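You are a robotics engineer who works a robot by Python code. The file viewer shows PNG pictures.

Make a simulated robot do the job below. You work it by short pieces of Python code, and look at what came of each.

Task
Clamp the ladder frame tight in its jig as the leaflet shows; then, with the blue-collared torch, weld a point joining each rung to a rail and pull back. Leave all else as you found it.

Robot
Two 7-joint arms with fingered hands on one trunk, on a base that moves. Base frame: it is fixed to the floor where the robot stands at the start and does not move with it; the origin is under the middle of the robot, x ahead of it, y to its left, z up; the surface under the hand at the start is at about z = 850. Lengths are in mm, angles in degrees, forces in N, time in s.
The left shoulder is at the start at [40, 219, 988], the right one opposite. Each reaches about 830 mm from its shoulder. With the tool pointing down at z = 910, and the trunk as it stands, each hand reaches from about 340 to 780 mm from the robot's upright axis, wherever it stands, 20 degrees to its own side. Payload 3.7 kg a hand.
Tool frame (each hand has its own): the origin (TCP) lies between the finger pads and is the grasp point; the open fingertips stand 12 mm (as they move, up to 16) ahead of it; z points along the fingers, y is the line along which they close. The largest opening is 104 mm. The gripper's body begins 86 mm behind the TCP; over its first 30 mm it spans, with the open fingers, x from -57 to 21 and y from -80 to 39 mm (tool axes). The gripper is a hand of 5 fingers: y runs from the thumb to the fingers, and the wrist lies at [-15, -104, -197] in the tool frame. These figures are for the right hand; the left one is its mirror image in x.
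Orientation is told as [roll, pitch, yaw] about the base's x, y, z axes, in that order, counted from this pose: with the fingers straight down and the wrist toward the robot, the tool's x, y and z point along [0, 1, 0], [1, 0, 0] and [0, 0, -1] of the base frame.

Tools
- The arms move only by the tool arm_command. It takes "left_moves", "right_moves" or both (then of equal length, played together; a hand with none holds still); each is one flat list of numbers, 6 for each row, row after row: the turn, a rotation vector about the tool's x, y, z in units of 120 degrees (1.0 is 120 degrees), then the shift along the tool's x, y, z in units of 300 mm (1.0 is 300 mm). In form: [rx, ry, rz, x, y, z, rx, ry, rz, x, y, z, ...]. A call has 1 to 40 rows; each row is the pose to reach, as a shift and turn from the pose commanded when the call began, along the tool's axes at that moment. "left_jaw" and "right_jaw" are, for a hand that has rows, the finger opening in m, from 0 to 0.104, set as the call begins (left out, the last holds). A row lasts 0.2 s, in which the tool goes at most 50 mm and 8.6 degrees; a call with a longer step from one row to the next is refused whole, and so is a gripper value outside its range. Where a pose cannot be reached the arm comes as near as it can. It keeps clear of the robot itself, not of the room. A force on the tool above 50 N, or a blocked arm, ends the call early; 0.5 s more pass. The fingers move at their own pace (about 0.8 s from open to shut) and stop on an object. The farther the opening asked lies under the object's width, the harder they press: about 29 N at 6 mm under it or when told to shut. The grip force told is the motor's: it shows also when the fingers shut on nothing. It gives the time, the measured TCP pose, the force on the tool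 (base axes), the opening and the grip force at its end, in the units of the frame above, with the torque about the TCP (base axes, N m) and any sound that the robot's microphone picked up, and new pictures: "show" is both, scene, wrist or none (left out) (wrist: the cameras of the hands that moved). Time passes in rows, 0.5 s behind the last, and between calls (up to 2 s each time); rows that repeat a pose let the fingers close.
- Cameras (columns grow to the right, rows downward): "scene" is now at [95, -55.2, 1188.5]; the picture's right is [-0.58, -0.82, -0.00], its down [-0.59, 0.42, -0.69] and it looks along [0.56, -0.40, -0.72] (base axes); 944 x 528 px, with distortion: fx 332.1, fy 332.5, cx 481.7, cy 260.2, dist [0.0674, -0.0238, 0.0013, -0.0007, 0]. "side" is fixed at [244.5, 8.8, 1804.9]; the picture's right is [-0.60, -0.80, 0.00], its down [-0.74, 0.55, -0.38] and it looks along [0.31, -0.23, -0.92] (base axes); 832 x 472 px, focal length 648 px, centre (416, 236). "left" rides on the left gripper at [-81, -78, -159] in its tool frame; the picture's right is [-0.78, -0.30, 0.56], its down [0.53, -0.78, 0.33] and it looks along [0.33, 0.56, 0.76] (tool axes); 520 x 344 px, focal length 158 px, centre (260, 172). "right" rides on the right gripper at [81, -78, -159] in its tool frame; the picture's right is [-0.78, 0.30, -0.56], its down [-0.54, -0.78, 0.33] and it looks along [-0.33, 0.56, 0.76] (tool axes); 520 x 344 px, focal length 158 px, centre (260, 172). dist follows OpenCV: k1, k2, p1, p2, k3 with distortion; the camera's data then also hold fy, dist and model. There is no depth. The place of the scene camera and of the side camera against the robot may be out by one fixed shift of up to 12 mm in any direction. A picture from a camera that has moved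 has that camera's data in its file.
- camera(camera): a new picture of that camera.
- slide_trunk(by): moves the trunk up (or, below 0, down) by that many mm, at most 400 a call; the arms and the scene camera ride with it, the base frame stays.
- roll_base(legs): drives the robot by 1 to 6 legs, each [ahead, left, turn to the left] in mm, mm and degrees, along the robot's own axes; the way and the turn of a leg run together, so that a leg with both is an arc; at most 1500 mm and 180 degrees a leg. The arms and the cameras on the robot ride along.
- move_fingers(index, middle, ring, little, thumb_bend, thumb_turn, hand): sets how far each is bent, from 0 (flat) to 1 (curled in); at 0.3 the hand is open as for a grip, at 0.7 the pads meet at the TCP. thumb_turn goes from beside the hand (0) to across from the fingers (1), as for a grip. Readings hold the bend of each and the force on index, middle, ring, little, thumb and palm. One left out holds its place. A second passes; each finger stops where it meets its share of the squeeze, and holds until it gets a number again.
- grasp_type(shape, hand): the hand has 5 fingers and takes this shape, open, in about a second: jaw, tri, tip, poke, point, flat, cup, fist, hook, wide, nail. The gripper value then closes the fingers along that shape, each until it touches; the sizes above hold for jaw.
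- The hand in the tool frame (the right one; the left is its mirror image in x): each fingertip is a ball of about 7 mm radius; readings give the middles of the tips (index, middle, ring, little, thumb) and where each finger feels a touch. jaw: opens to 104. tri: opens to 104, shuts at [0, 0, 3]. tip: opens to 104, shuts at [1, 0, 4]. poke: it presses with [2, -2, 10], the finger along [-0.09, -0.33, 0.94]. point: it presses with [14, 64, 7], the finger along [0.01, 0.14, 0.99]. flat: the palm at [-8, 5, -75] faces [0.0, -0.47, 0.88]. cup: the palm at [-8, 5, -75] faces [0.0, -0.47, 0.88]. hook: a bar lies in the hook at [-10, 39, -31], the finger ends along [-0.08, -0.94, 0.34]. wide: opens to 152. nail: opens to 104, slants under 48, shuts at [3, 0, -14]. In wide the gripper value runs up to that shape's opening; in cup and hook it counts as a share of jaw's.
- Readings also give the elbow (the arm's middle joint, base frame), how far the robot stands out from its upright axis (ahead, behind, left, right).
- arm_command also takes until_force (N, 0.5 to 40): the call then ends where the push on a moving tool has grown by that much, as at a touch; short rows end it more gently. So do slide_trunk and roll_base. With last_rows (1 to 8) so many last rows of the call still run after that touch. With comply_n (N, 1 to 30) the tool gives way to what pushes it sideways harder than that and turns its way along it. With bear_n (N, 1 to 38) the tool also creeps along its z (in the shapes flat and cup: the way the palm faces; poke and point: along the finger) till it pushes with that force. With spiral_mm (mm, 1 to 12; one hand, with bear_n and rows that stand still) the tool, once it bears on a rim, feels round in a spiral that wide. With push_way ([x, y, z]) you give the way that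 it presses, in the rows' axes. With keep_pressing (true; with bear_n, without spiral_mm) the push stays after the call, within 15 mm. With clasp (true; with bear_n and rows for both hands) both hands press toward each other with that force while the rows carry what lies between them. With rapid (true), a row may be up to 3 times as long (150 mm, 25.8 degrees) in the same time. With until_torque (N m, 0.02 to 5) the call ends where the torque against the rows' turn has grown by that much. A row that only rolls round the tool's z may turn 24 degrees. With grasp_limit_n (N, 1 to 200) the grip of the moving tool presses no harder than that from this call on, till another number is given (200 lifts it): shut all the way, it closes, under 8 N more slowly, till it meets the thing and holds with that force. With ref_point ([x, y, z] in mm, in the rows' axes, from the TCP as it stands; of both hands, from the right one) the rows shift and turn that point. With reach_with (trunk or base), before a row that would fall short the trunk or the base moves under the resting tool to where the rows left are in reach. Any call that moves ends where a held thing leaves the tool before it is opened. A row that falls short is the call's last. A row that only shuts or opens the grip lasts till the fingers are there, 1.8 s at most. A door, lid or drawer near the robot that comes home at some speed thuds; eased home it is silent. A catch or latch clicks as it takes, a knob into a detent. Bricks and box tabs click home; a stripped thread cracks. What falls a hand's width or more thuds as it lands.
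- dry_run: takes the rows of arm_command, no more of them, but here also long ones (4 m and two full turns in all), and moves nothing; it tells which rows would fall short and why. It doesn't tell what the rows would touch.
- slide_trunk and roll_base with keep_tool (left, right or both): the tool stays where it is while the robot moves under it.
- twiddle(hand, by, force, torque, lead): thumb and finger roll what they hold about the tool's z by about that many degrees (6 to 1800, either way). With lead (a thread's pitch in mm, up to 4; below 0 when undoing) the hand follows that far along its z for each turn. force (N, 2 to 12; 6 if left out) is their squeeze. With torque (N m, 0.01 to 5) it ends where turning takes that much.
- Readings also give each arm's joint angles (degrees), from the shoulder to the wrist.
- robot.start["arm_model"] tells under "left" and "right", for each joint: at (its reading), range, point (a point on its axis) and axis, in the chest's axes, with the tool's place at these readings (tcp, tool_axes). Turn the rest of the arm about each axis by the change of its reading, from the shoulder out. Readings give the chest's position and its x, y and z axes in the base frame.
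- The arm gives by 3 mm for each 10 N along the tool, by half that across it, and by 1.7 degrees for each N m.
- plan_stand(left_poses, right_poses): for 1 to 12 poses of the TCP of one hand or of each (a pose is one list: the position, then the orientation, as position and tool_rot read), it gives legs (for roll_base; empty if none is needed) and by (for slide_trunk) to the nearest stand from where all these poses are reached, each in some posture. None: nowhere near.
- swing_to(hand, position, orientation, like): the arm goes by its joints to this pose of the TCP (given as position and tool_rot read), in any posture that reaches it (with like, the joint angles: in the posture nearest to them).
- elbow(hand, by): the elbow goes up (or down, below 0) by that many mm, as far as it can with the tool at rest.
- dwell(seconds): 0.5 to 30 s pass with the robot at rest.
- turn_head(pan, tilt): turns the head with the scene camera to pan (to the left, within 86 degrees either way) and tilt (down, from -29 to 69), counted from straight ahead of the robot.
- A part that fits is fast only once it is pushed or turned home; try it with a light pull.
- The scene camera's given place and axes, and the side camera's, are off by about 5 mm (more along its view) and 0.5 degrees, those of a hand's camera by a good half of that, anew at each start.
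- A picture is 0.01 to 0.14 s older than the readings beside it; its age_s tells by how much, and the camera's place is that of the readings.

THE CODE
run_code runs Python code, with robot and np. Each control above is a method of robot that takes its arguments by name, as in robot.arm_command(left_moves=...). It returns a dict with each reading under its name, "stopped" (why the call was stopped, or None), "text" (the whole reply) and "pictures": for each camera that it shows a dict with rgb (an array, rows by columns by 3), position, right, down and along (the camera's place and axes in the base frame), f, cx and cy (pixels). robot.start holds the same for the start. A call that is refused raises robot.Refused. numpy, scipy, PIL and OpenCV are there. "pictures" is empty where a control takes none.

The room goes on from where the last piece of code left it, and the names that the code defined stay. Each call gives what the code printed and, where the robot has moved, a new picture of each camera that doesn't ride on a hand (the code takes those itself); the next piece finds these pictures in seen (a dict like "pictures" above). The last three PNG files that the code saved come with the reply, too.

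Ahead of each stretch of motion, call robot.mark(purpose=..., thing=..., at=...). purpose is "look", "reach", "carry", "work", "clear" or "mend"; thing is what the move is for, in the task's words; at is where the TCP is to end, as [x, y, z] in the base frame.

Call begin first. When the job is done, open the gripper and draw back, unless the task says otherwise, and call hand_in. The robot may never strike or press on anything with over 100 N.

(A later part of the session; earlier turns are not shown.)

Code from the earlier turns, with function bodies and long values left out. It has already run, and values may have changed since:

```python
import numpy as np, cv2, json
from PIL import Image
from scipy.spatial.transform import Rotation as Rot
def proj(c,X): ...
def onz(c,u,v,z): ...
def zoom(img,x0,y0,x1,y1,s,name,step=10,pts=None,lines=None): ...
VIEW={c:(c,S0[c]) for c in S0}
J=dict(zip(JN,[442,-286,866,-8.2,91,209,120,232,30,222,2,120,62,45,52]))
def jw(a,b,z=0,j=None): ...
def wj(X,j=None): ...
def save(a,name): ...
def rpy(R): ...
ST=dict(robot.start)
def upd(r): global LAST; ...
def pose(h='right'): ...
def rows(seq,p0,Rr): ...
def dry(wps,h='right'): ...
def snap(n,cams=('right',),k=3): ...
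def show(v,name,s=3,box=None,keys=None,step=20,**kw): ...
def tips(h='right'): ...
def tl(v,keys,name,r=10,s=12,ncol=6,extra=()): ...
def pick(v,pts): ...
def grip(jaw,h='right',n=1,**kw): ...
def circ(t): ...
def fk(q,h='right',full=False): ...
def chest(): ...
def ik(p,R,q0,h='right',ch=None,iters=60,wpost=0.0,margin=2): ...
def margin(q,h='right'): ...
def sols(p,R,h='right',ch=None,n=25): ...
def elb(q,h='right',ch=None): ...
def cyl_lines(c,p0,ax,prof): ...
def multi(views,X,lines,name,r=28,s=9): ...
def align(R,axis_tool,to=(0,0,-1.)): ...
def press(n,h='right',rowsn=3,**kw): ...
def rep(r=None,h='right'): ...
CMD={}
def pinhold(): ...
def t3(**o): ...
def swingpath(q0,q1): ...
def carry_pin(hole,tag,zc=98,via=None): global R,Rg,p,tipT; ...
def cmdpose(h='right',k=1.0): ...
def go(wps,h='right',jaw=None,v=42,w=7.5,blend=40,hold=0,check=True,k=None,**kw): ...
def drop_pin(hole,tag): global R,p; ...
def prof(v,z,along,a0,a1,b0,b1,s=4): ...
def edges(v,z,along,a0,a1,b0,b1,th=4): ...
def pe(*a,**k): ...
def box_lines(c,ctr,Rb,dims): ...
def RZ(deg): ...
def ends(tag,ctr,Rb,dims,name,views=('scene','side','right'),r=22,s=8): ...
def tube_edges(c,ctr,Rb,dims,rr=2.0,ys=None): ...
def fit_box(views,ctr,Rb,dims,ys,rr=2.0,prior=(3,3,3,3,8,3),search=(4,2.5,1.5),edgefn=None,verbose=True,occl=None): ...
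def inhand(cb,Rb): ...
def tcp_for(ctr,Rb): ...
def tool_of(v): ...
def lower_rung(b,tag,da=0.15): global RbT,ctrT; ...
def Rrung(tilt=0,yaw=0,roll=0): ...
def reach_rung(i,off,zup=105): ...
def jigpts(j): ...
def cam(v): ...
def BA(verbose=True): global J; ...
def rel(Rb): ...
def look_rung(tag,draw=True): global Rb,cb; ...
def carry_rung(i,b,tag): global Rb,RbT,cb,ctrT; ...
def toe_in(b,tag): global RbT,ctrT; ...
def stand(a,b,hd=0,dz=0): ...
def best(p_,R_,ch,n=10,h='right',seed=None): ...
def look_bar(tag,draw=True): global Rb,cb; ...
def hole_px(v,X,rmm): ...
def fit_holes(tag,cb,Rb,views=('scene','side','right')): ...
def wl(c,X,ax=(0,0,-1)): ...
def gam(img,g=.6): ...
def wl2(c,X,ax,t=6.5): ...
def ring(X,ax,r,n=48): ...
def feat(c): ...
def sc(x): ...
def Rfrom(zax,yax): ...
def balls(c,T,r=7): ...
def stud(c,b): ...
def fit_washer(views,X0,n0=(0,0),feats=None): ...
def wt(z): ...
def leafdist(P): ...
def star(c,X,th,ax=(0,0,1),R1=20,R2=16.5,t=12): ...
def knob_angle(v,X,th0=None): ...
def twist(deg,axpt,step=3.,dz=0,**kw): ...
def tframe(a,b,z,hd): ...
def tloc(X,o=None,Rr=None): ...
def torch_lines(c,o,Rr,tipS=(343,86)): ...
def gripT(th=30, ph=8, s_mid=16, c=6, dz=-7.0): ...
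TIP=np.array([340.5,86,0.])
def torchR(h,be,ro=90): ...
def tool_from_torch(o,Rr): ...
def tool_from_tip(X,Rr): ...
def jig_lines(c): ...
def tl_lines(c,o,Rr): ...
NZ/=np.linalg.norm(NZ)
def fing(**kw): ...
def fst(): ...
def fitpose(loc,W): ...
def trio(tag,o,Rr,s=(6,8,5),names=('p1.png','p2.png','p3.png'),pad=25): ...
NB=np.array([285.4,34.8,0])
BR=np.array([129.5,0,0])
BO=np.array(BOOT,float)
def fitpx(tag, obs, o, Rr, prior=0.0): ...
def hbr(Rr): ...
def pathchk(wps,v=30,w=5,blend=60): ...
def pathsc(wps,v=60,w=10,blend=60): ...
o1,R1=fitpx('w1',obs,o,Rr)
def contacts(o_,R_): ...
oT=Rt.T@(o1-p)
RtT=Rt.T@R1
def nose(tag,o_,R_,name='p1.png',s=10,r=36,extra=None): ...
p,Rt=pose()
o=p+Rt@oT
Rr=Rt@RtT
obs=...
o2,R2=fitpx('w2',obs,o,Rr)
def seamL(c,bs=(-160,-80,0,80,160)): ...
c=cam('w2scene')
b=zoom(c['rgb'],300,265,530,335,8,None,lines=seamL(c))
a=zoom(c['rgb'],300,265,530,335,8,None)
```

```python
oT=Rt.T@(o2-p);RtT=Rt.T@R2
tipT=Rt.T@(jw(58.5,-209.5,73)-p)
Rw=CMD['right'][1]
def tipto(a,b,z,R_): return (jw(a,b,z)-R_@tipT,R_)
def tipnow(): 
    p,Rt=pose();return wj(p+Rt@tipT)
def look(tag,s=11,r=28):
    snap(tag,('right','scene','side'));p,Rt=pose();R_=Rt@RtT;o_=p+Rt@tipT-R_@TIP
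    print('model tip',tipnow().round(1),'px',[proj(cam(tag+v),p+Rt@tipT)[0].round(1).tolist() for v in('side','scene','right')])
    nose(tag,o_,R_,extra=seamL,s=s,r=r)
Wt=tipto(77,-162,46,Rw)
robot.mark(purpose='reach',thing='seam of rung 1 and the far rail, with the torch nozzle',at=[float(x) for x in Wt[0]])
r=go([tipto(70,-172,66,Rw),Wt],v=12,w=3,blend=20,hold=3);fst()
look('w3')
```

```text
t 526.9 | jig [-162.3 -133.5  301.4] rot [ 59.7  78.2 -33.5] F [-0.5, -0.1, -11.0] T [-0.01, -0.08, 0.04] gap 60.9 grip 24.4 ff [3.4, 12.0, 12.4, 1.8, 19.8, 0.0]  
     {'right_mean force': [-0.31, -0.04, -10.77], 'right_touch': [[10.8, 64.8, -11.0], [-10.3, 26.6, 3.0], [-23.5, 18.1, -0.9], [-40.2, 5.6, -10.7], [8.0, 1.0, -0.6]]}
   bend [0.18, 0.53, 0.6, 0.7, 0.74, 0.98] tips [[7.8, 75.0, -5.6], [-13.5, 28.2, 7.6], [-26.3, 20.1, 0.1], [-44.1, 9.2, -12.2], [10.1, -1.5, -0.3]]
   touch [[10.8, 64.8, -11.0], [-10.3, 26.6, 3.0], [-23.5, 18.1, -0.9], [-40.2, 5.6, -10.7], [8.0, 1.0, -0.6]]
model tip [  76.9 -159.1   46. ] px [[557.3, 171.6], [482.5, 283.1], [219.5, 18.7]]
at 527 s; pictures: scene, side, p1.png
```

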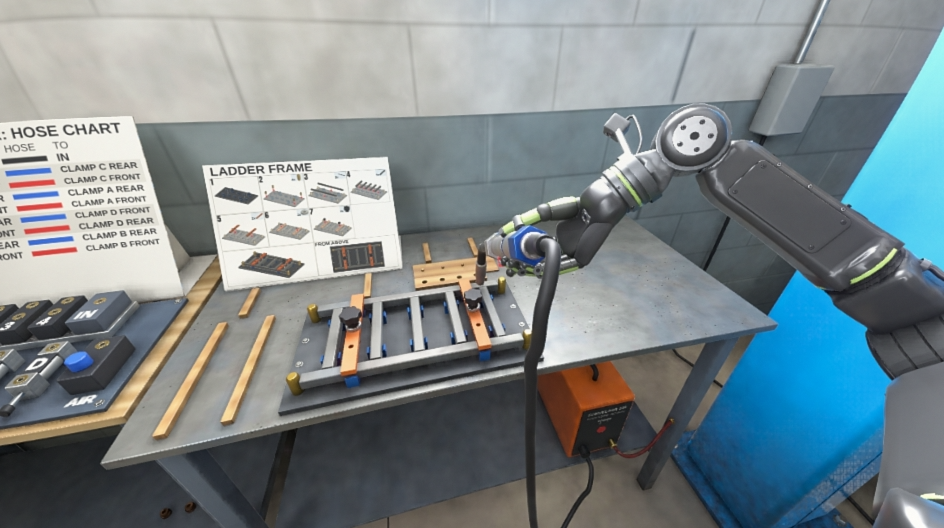

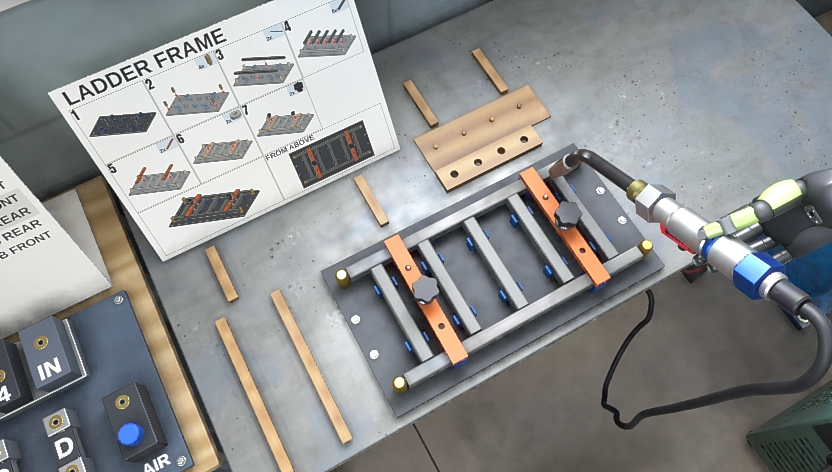

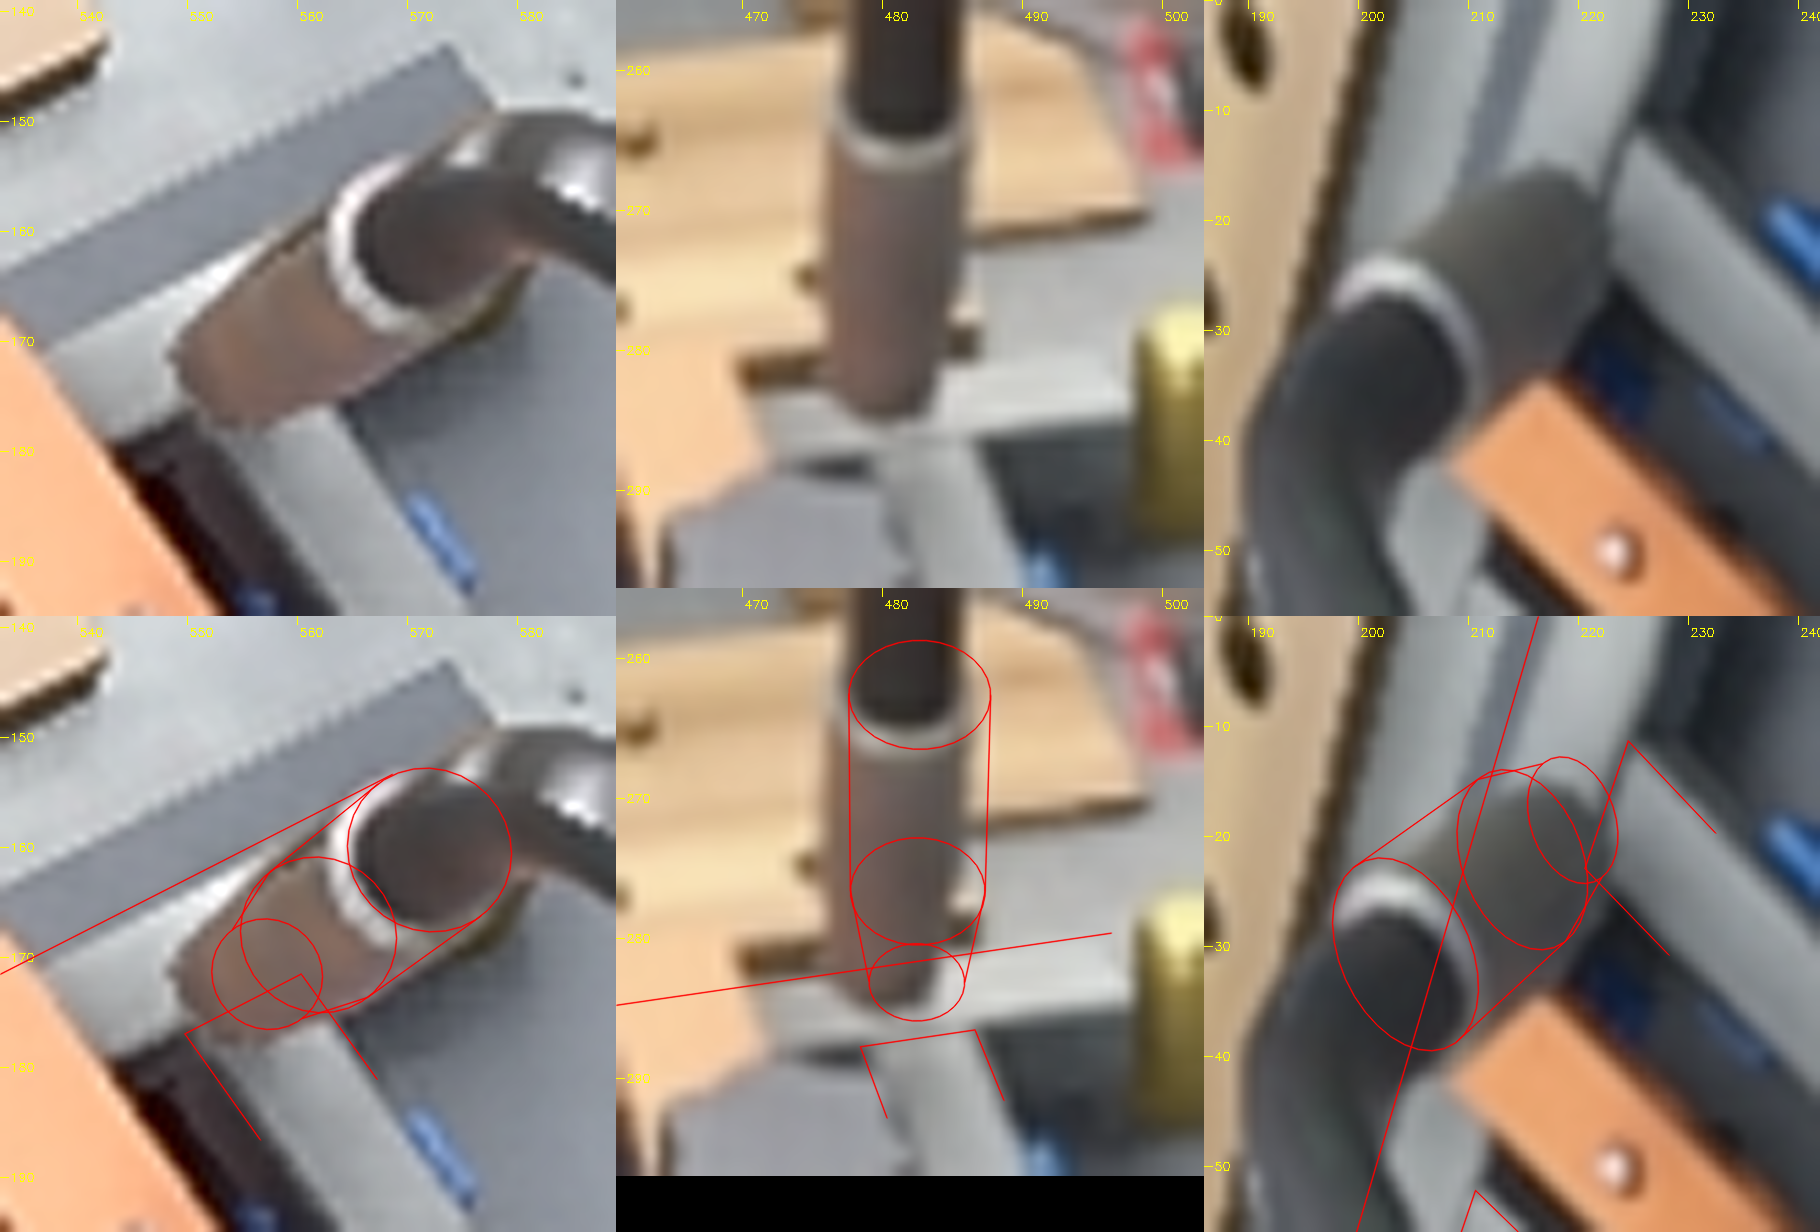

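```python
X,e=t3(w3side=(553.8,173.0),w3scene=(480.2,282.3));print(wj(X),e)
X,e=t3(w3side=(553.8,173.0),w3scene=(480.2,282.3),w3right=(218.3,21.3));print(wj(X),e)
print(wj(t3(w3side=(570.5,161.3),w3scene=(481.2,263.0))[0]))
print(CMD['right'][0]-pose()[0],Rot.from_matrix(CMD['right'][1].T@pose()[1]).as_rotvec()*57.3)
```

```text
[  76.67 -152.66   49.08] [array([ 0.5, -0.5]), array([-0.4,  0.3])]
[  77.61 -153.68   47.23] [array([ 0.5, -0.7]), array([-0. ,  0.6]), array([-0.4,  0.3])]
[  56.16 -150.99  117.93]
[-0.53 -0.51 -0.79] [ 0.23 -0.35  0.13]
at 527 s; pictures: none, as the robot has not moved
```

```python
p,Rt=pose()
def settip(X):
    global tipT
    pc,Rc=CMD['right'];tipT=Rc.T@(X-pc)
settip(jw(77,-153,48))
Wt=tipto(78.5,-163,33,Rw)
r=go([tipto(78,-162,40,Rw),Wt],v=5,w=3,blend=6,hold=3,k=0);fst()
look('w4')
```

```text
t 528.9 | jig [-166.  -142.1  288.3] rot [ 60.5  78.2 -32.7] F [-6.6, 0.7, -3.6] T [-0.04, 0.04, -0.03] gap 62.3 grip 23.5 ff [2.9, 11.8, 12.2, 1.3, 19.1, 0.0]  
     {'right_mean force': [-6.36, 0.92, -3.92], 'right_touch': [[10.1, 64.3, -11.1], [-11.0, 26.0, 2.2], [-24.4, 16.6, -1.0], [-40.8, 5.1, -11.5], [6.7, -1.4, -0.9]]}
   bend [0.18, 0.54, 0.61, 0.7, 0.72, 0.98] tips [[7.8, 74.3, -4.8], [-13.3, 26.5, 6.4], [-26.0, 19.9, -0.2], [-43.4, 9.1, -12.3], [10.5, -3.2, 1.7]]
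   touch [[10.1, 64.3, -11.1], [-11.0, 26.0, 2.2], [-24.4, 16.6, -1.0], [-40.8, 5.1, -11.5], [6.7, -1.4, -0.9]]
model tip [  73.6 -158.1   35.3] px [[556.6, 176.7], [482.2, 287.8], [217.3, 24.4]]
at 529 s; pictures: scene, side, p1.png
```

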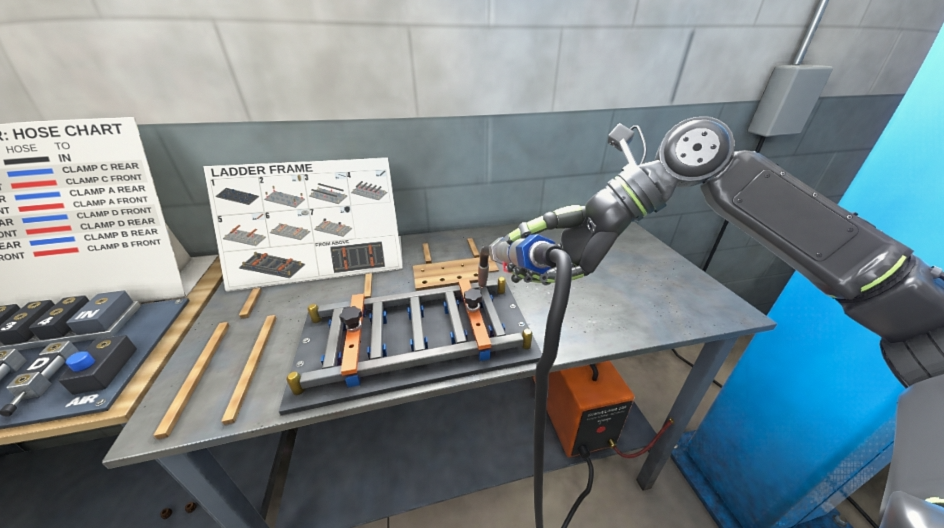

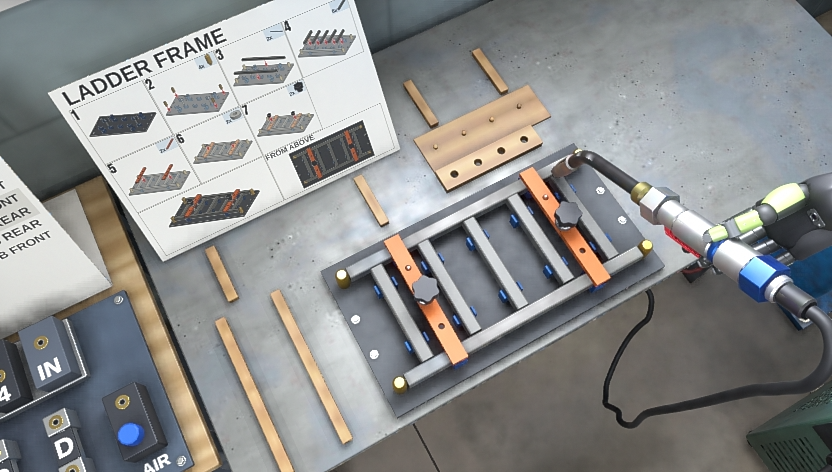

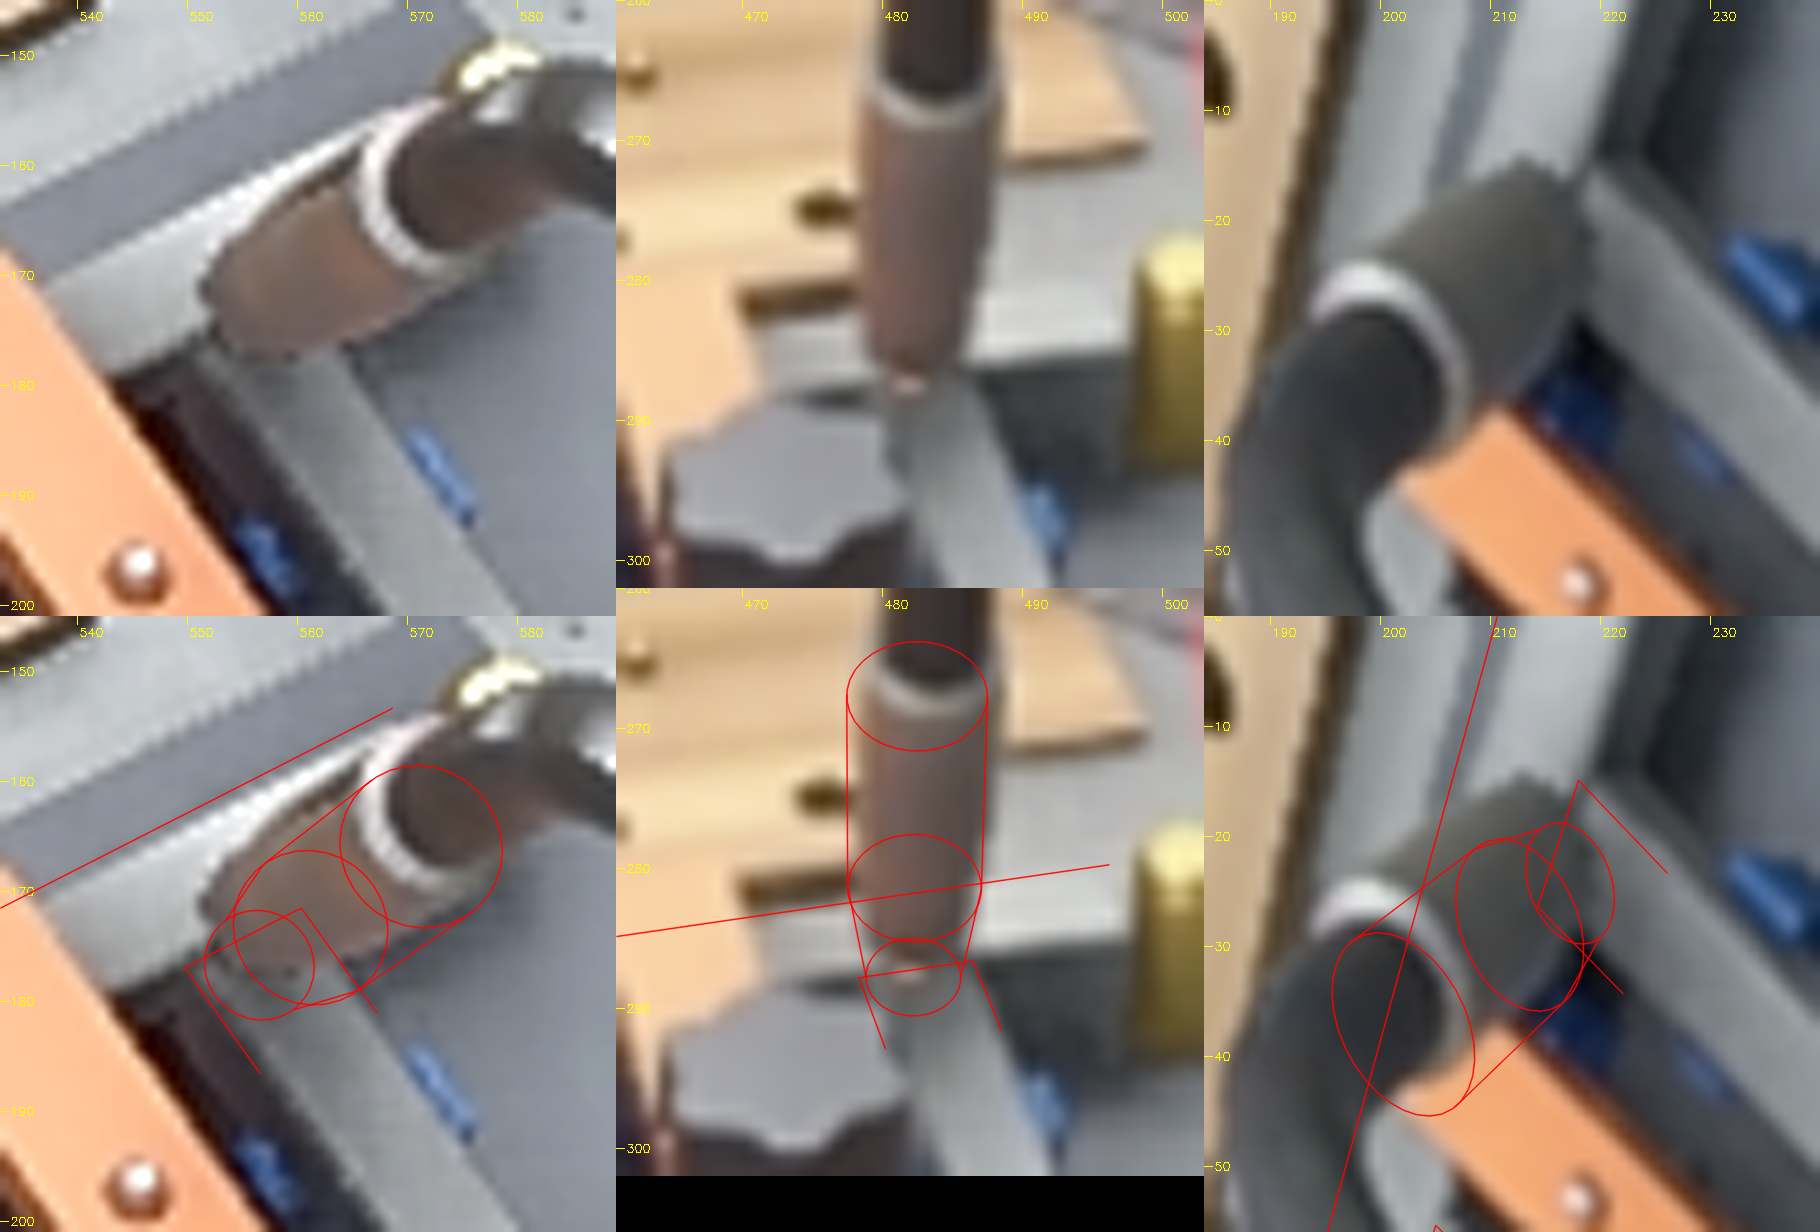

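```python
print(wj(onz(cam('w4scene'),481.8,287.3,J['z']+32)),wj(t3(w4side=(556.2,173.2),w4scene=(482.3,284))[0]))
def fire(tag,nums=(.23,.26,.29,.32),dw=.5,rel=.17):
    heard=False
    for n in nums:
        r=upd(robot.move_fingers(hand='right',index=n));print('index',n);rep(r)
        if r.get('heard'): heard=True;break
    if heard:
        for c in('scene','side'): VIEW[tag+c]=(c,robot.camera(camera=c)['pictures'][c])
        if dw: r=upd(robot.dwell(seconds=dw));rep(r)
    r=upd(robot.move_fingers(hand='right',index=rel));print('release');rep(r)
    return heard
```

```text
[  79.63 -158.48   32.  ] [  76.43 -158.11   43.65]
at 529 s; pictures: none, as the robot has not moved
```

```python
robot.mark(purpose='work',thing='weld point joining rung 1 to the far rail',at=[float(x) for x in pose()[0]])
print(fire('f1'))
if 'f1scene' in VIEW:
    save(np.vstack([cv2.resize(VIEW['f1scene'][1]['rgb'][200:380,380:620],None,fx=4,fy=4),cv2.resize(VIEW['f1side'][1]['rgb'][90:270,440:680],None,fx=4,fy=4)]),'p2.png')
look('w5')
```

```text
index 0.23
t 530.1 | jig [-164.9 -142.5  289.7] rot [ 60.2  78.3 -33. ] F [-6.1, 1.7, -4.9] T [-0.01, 0.07, -0.05] gap 60.3 grip 22.4 ff [3.0, 11.6, 11.6, 0.7, 18.4, 0.0]  
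     {'right_mean force': [-6.98, 1.18, -3.54], 'right_touch': [[10.1, 63.3, -11.5], [-10.3, 25.4, 2.2], [-25.1, 15.9, -0.2], [-39.5, 6.4, -11.6], [6.9, -1.2, -1.4]]}
index 0.26
t 531.0 | jig [-164.5 -143.   289.3] rot [ 59.4  78.2 -34. ] F [-6.7, -0.1, -4.0] T [-0.16, 0.08, -0.18] gap 58.0 grip 25.4 ff [7.5, 12.9, 10.3, 1.4, 18.5, 0.0]  
     {'right_mean force': [-6.72, 0.87, -4.14], 'right_touch': [[9.2, 58.1, -10.4], [-10.6, 24.0, 1.7], [-25.8, 15.7, -0.9], [-39.8, 4.9, -10.4], [6.3, -1.9, -1.3]], 'heard': 'click'}
t 531.6 | jig [-165.4 -141.8  288.5] rot [ 59.   78.2 -34.5] F [-5.9, 0.7, -4.7] T [-0.16, 0.12, -0.19] gap 58.0 grip 24.9 ff [7.5, 12.8, 10.3, 1.1, 18.6, 0.1]  
     {'right_mean force': [-6.62, 0.66, -4.16], 'right_touch': [[9.1, 57.7, -11.3], [-11.3, 24.7, 1.5], [-25.0, 16.4, -1.7], [-39.0, 4.9, -11.3], [6.3, -1.9, -0.4]]}
release
t 532.4 | jig [-164.4 -142.5  289.3] rot [ 60.5  78.2 -32.9] F [-6.8, 0.9, -4.7] T [-0.08, 0.03, -0.03] gap 64.7 grip 22.5 ff [0.2, 15.1, 11.5, 1.4, 16.7, 0.1]  
     {'right_mean force': [-6.37, 0.85, -4.28], 'right_touch': [None, [-11.0, 25.5, 2.2], [-24.9, 15.6, -1.3], [-41.0, 4.9, -12.2], [6.1, -0.9, -2.0]]}
True
model tip [  75.1 -159.3   36.3] px [[556.8, 175.4], [482.6, 287.0], [217.0, 23.9]]
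at 533 s; pictures: scene, side, p2.png, p1.png
```

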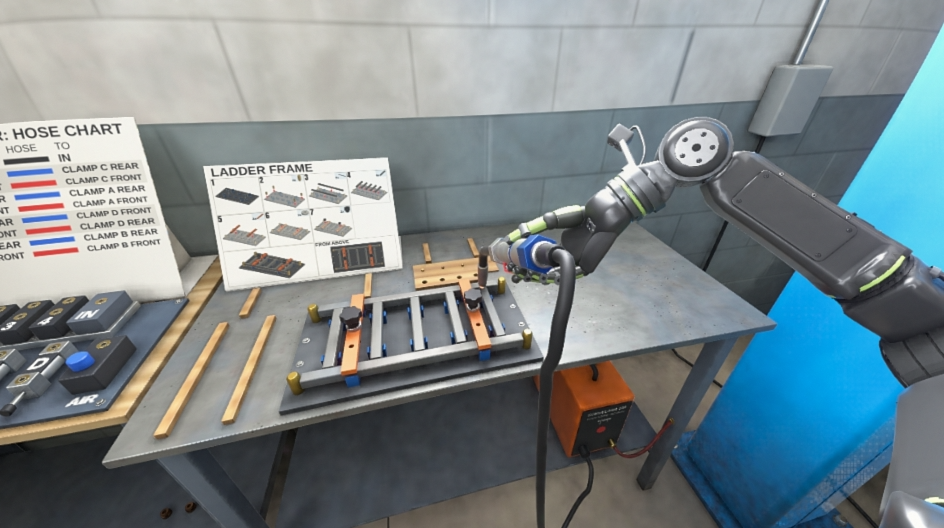

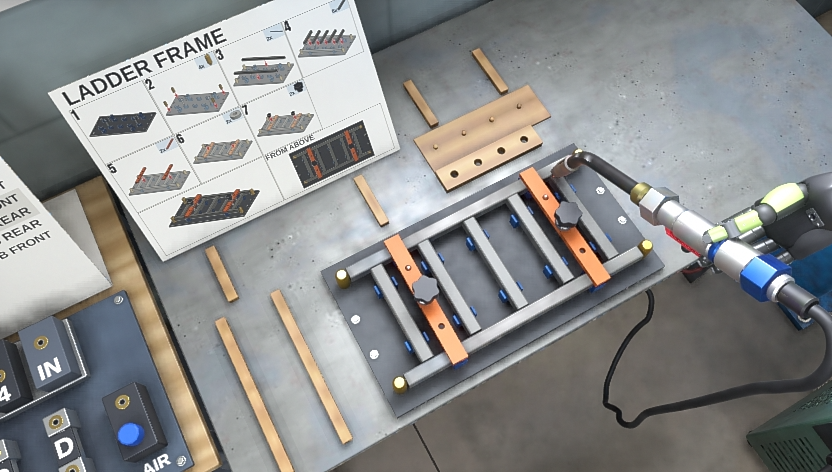

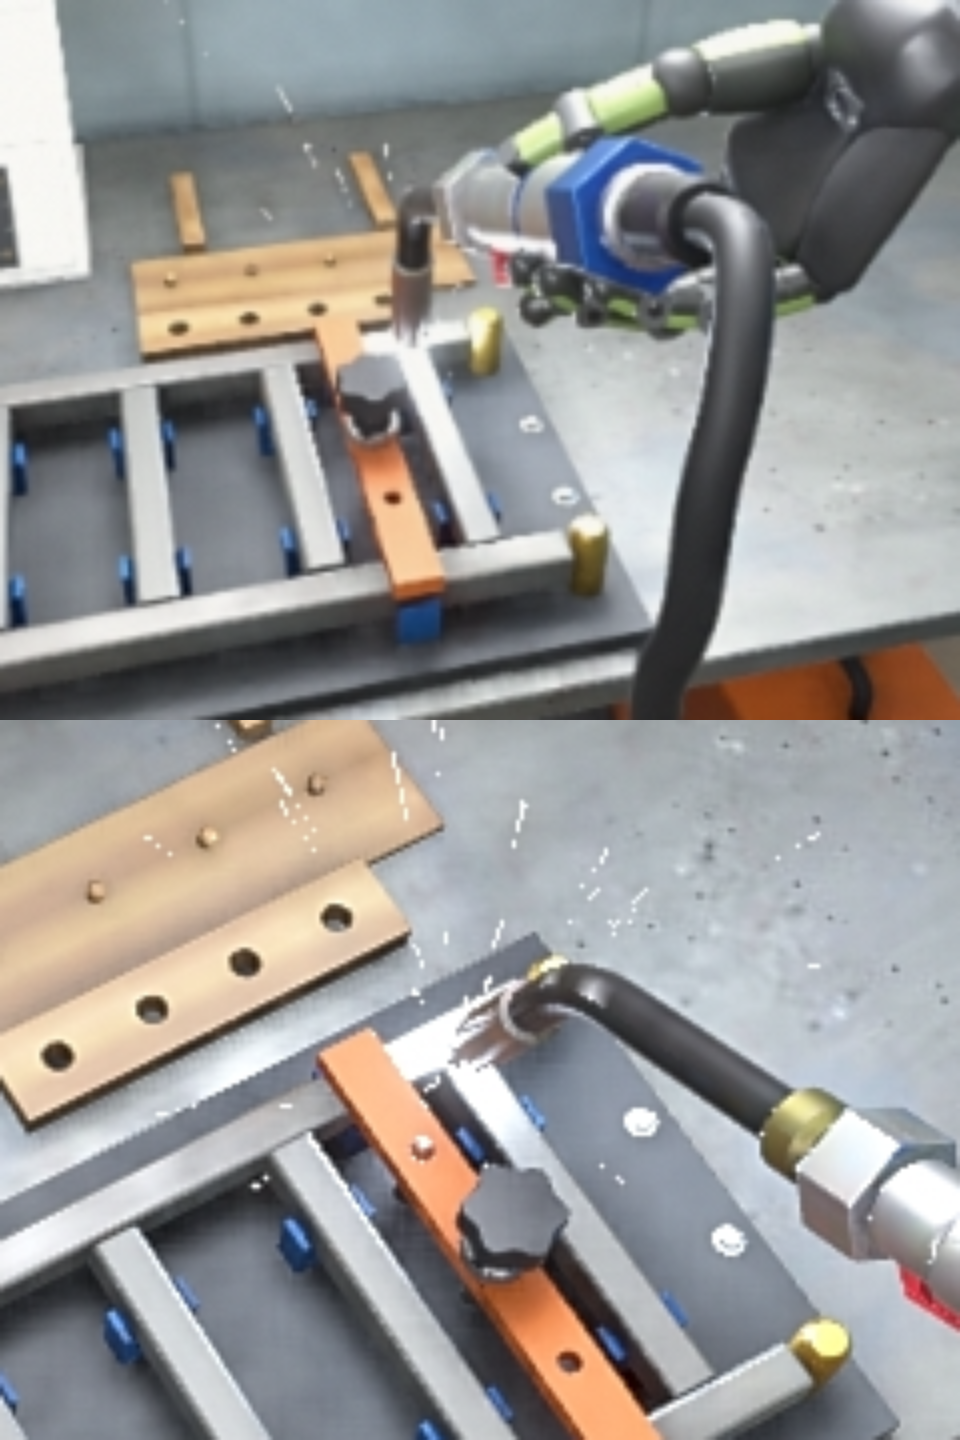

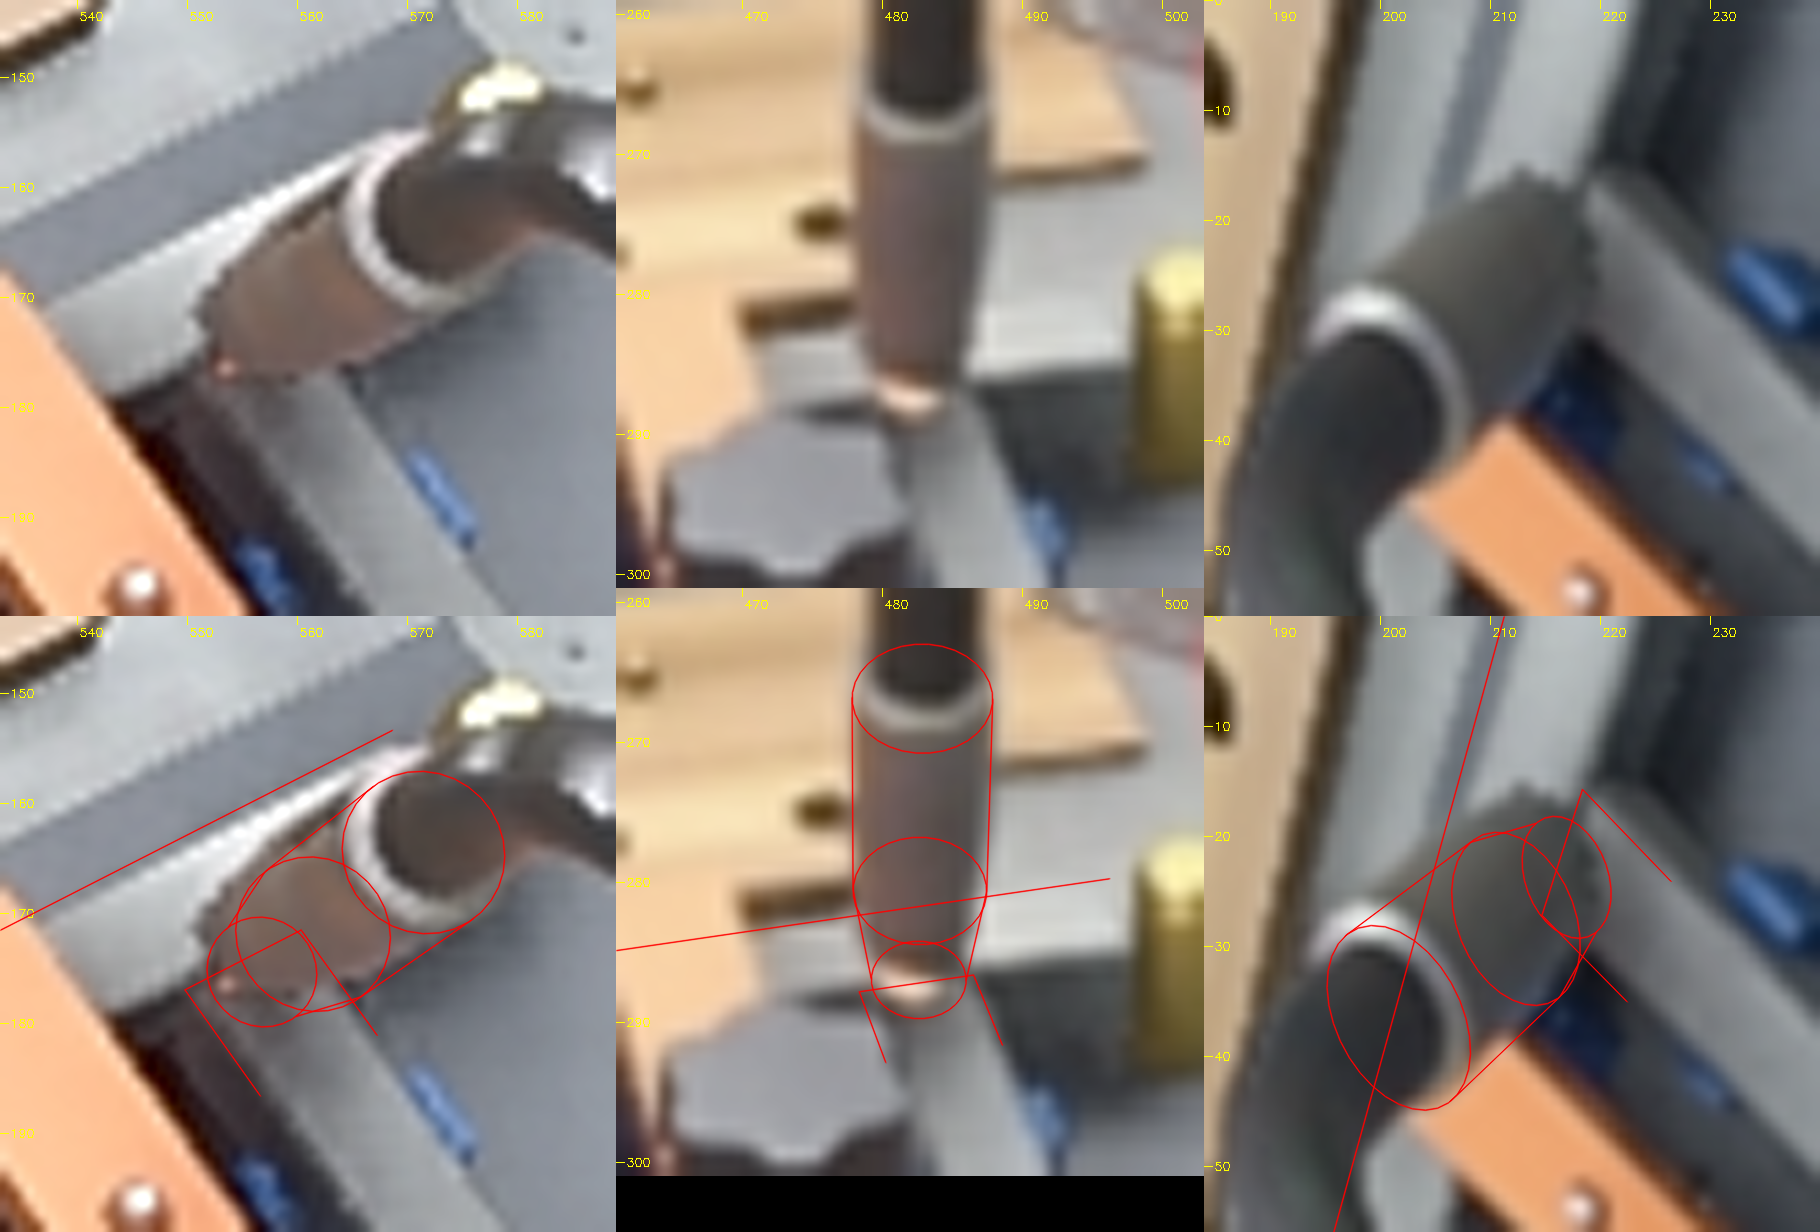

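```python
def RW(dy): return Rot.from_euler('z',dy,degrees=True).as_matrix()@Rw
robot.mark(purpose='clear',thing='torch, pull back from the weld on rung 1',at=[float(x) for x in tipto(72,-163,56,Rw)[0]])
r=go([tipto(72,-163,56,Rw)],v=5,k=0,until_force=14)
if not r.get('stopped') and np.linalg.norm(np.array(ST['right_force'])+[0,0,10.7])<3.5:
    Wt=tipto(74,-82,57,RW(4))
    robot.mark(purpose='reach',thing='seam of rung 2 and the far rail, with the torch wire',at=[float(x) for x in Wt[0]])
    r=go([tipto(68,-155,86,Rw),tipto(68,-90,86,RW(4)),Wt],v=16,w=3,blend=25,hold=2,k=0);fst()
look('w6')
def beads(tag,bs,name='p2.png',r=14,s=12,views=('side','scene','right')):
    Rws=[]
    for v in views:
        c=cam(tag+v);T=[]
        for b in bs:
            u,w=proj(c,jw(79.5,b,32))[0];Hh,W=c['rgb'].shape[:2]
            x0=int(np.clip(u-r,0,W-2*r));y0=int(np.clip(w-r,0,Hh-2*r))
            T.append(zoom(c['rgb'],x0,y0,x0+2*r,y0+2*r,s,None))
        Rws.append(np.hstack(T))
    Image.fromarray(np.vstack(Rws) if len(bs)>1 else np.hstack(Rws)).save(name)
beads('w6',[-160],s=20)
```

```text
t 534.5 | jig [-167.5 -143.4  309.5] rot [ 61.5  78.5 -31.7] F [-0.5, 0.1, -11.2] T [0.26, -0.15, 0.06] gap 48.1 grip 11.9 ff [3.0, 8.0, 2.1, 2.9, 5.7, 1.4]  
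     {'right_touch': [[6.1, 63.6, -14.6], [-8.3, 36.7, -24.7], [-22.5, 29.4, -30.6], [-48.1, 17.3, -48.1], [1.7, 10.9, -17.0]], 'heard': 'click'}
t 537.2 | jig [-168.3  -78.9  310.6] rot [ 59.8  78.3 -29.5] F [0.5, 0.6, -10.7] T [0.24, -0.04, 0.01] gap 48.6 grip 24.5 ff [10.7, 13.5, 0.8, 0.0, 19.6, 5.1]  
     {'right_mean force': [-0.3, -0.38, -10.92], 'right_touch': [[6.5, 65.7, -17.1], [-8.9, 37.9, -40.8], [-21.9, 31.2, -44.5], None, [4.2, 16.5, -17.7]]}
   bend [0.13, 0.62, 0.71, 0.69, 0.79, 1.0] tips [[5.8, 79.8, -9.0], [-11.8, 17.8, 3.3], [-25.3, 9.3, -3.9], [-43.0, 10.0, -12.1], [4.1, 17.4, -12.7]]
   touch [[6.5, 65.7, -17.1], [-8.9, 37.9, -40.8], [-21.9, 31.2, -44.5], None, [4.2, 16.5, -17.7]]
model tip [ 71.1 -78.9  56.9] px [[516.7, 193.8], [448.8, 285.8], [217.4, 25.4]]
at 537 s; pictures: scene, side, p1.png, p2.png
```

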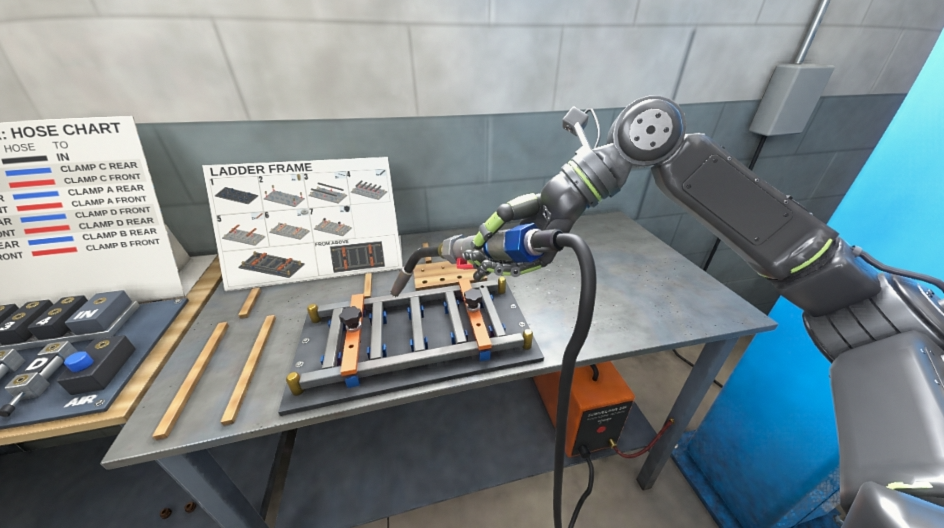

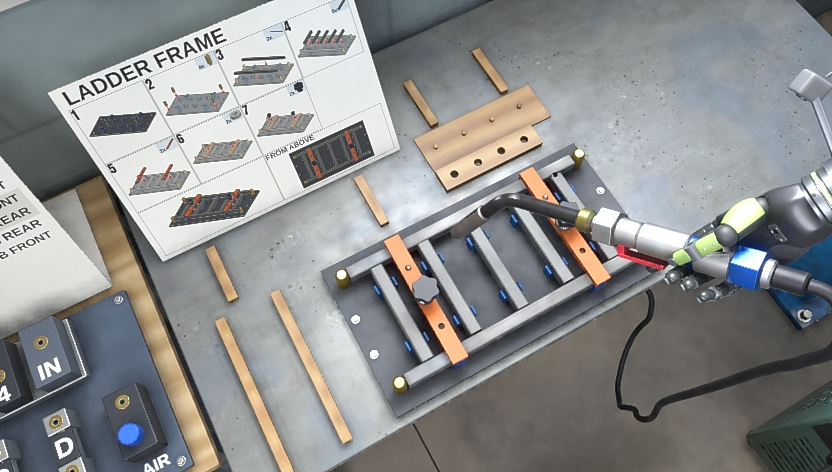

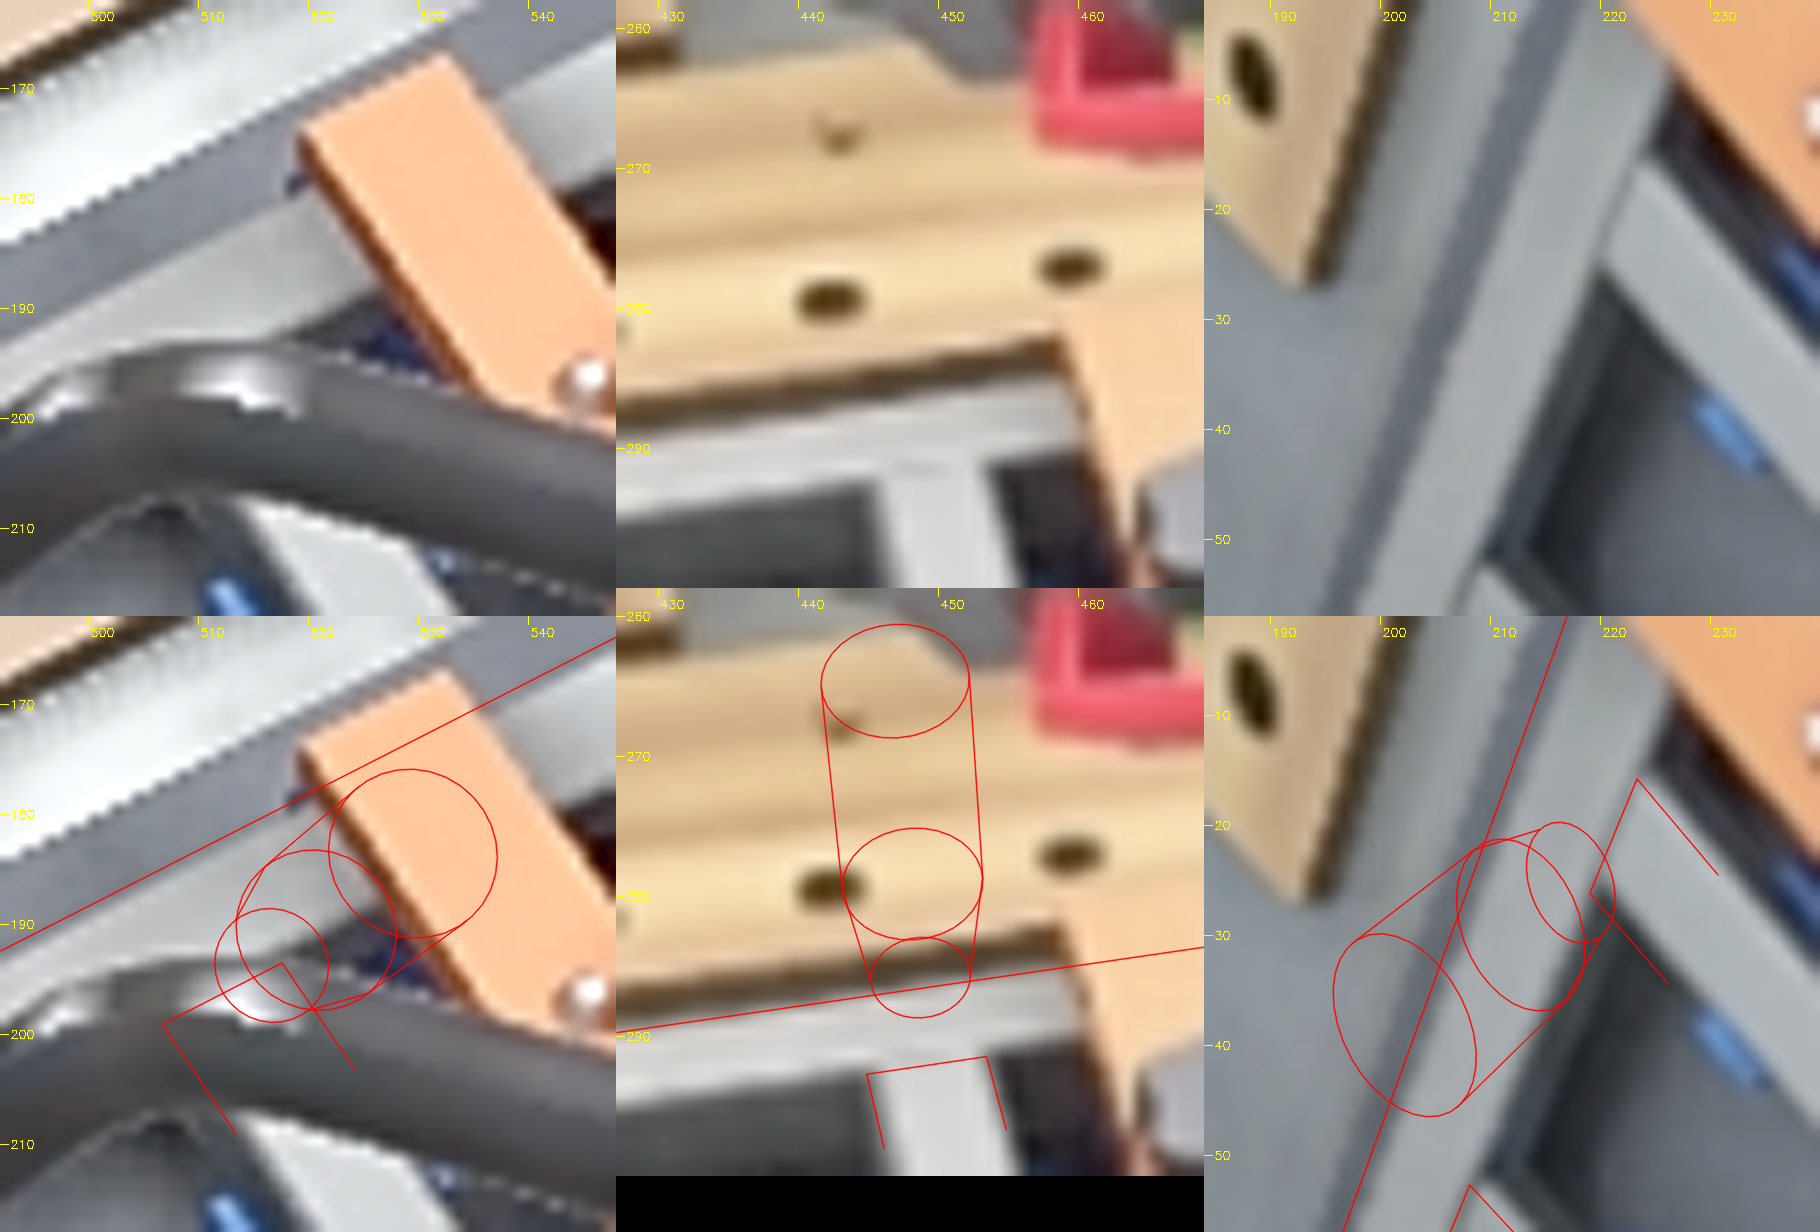

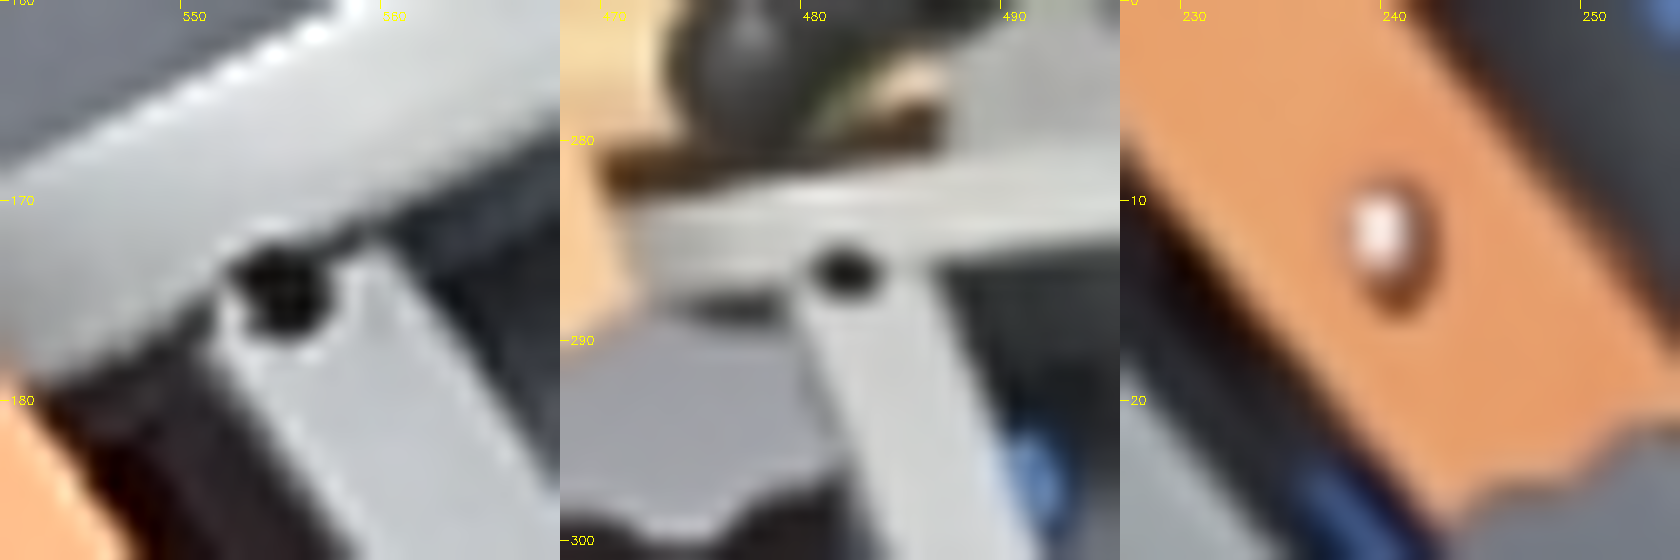

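```python
c=cam('w6side');zoom(c['rgb'],440,170,832,320,4,'p1.png')
c=cam('w6scene');zoom(gam(c['rgb'],.8),380,180,610,310,8,'p2.png')
c=cam('w6right');zoom(gam(c['rgb'],.8),120,0,380,344,4,'p3.png')
```

```text
at 537 s; pictures: p1.png, p2.png, p3.png
```

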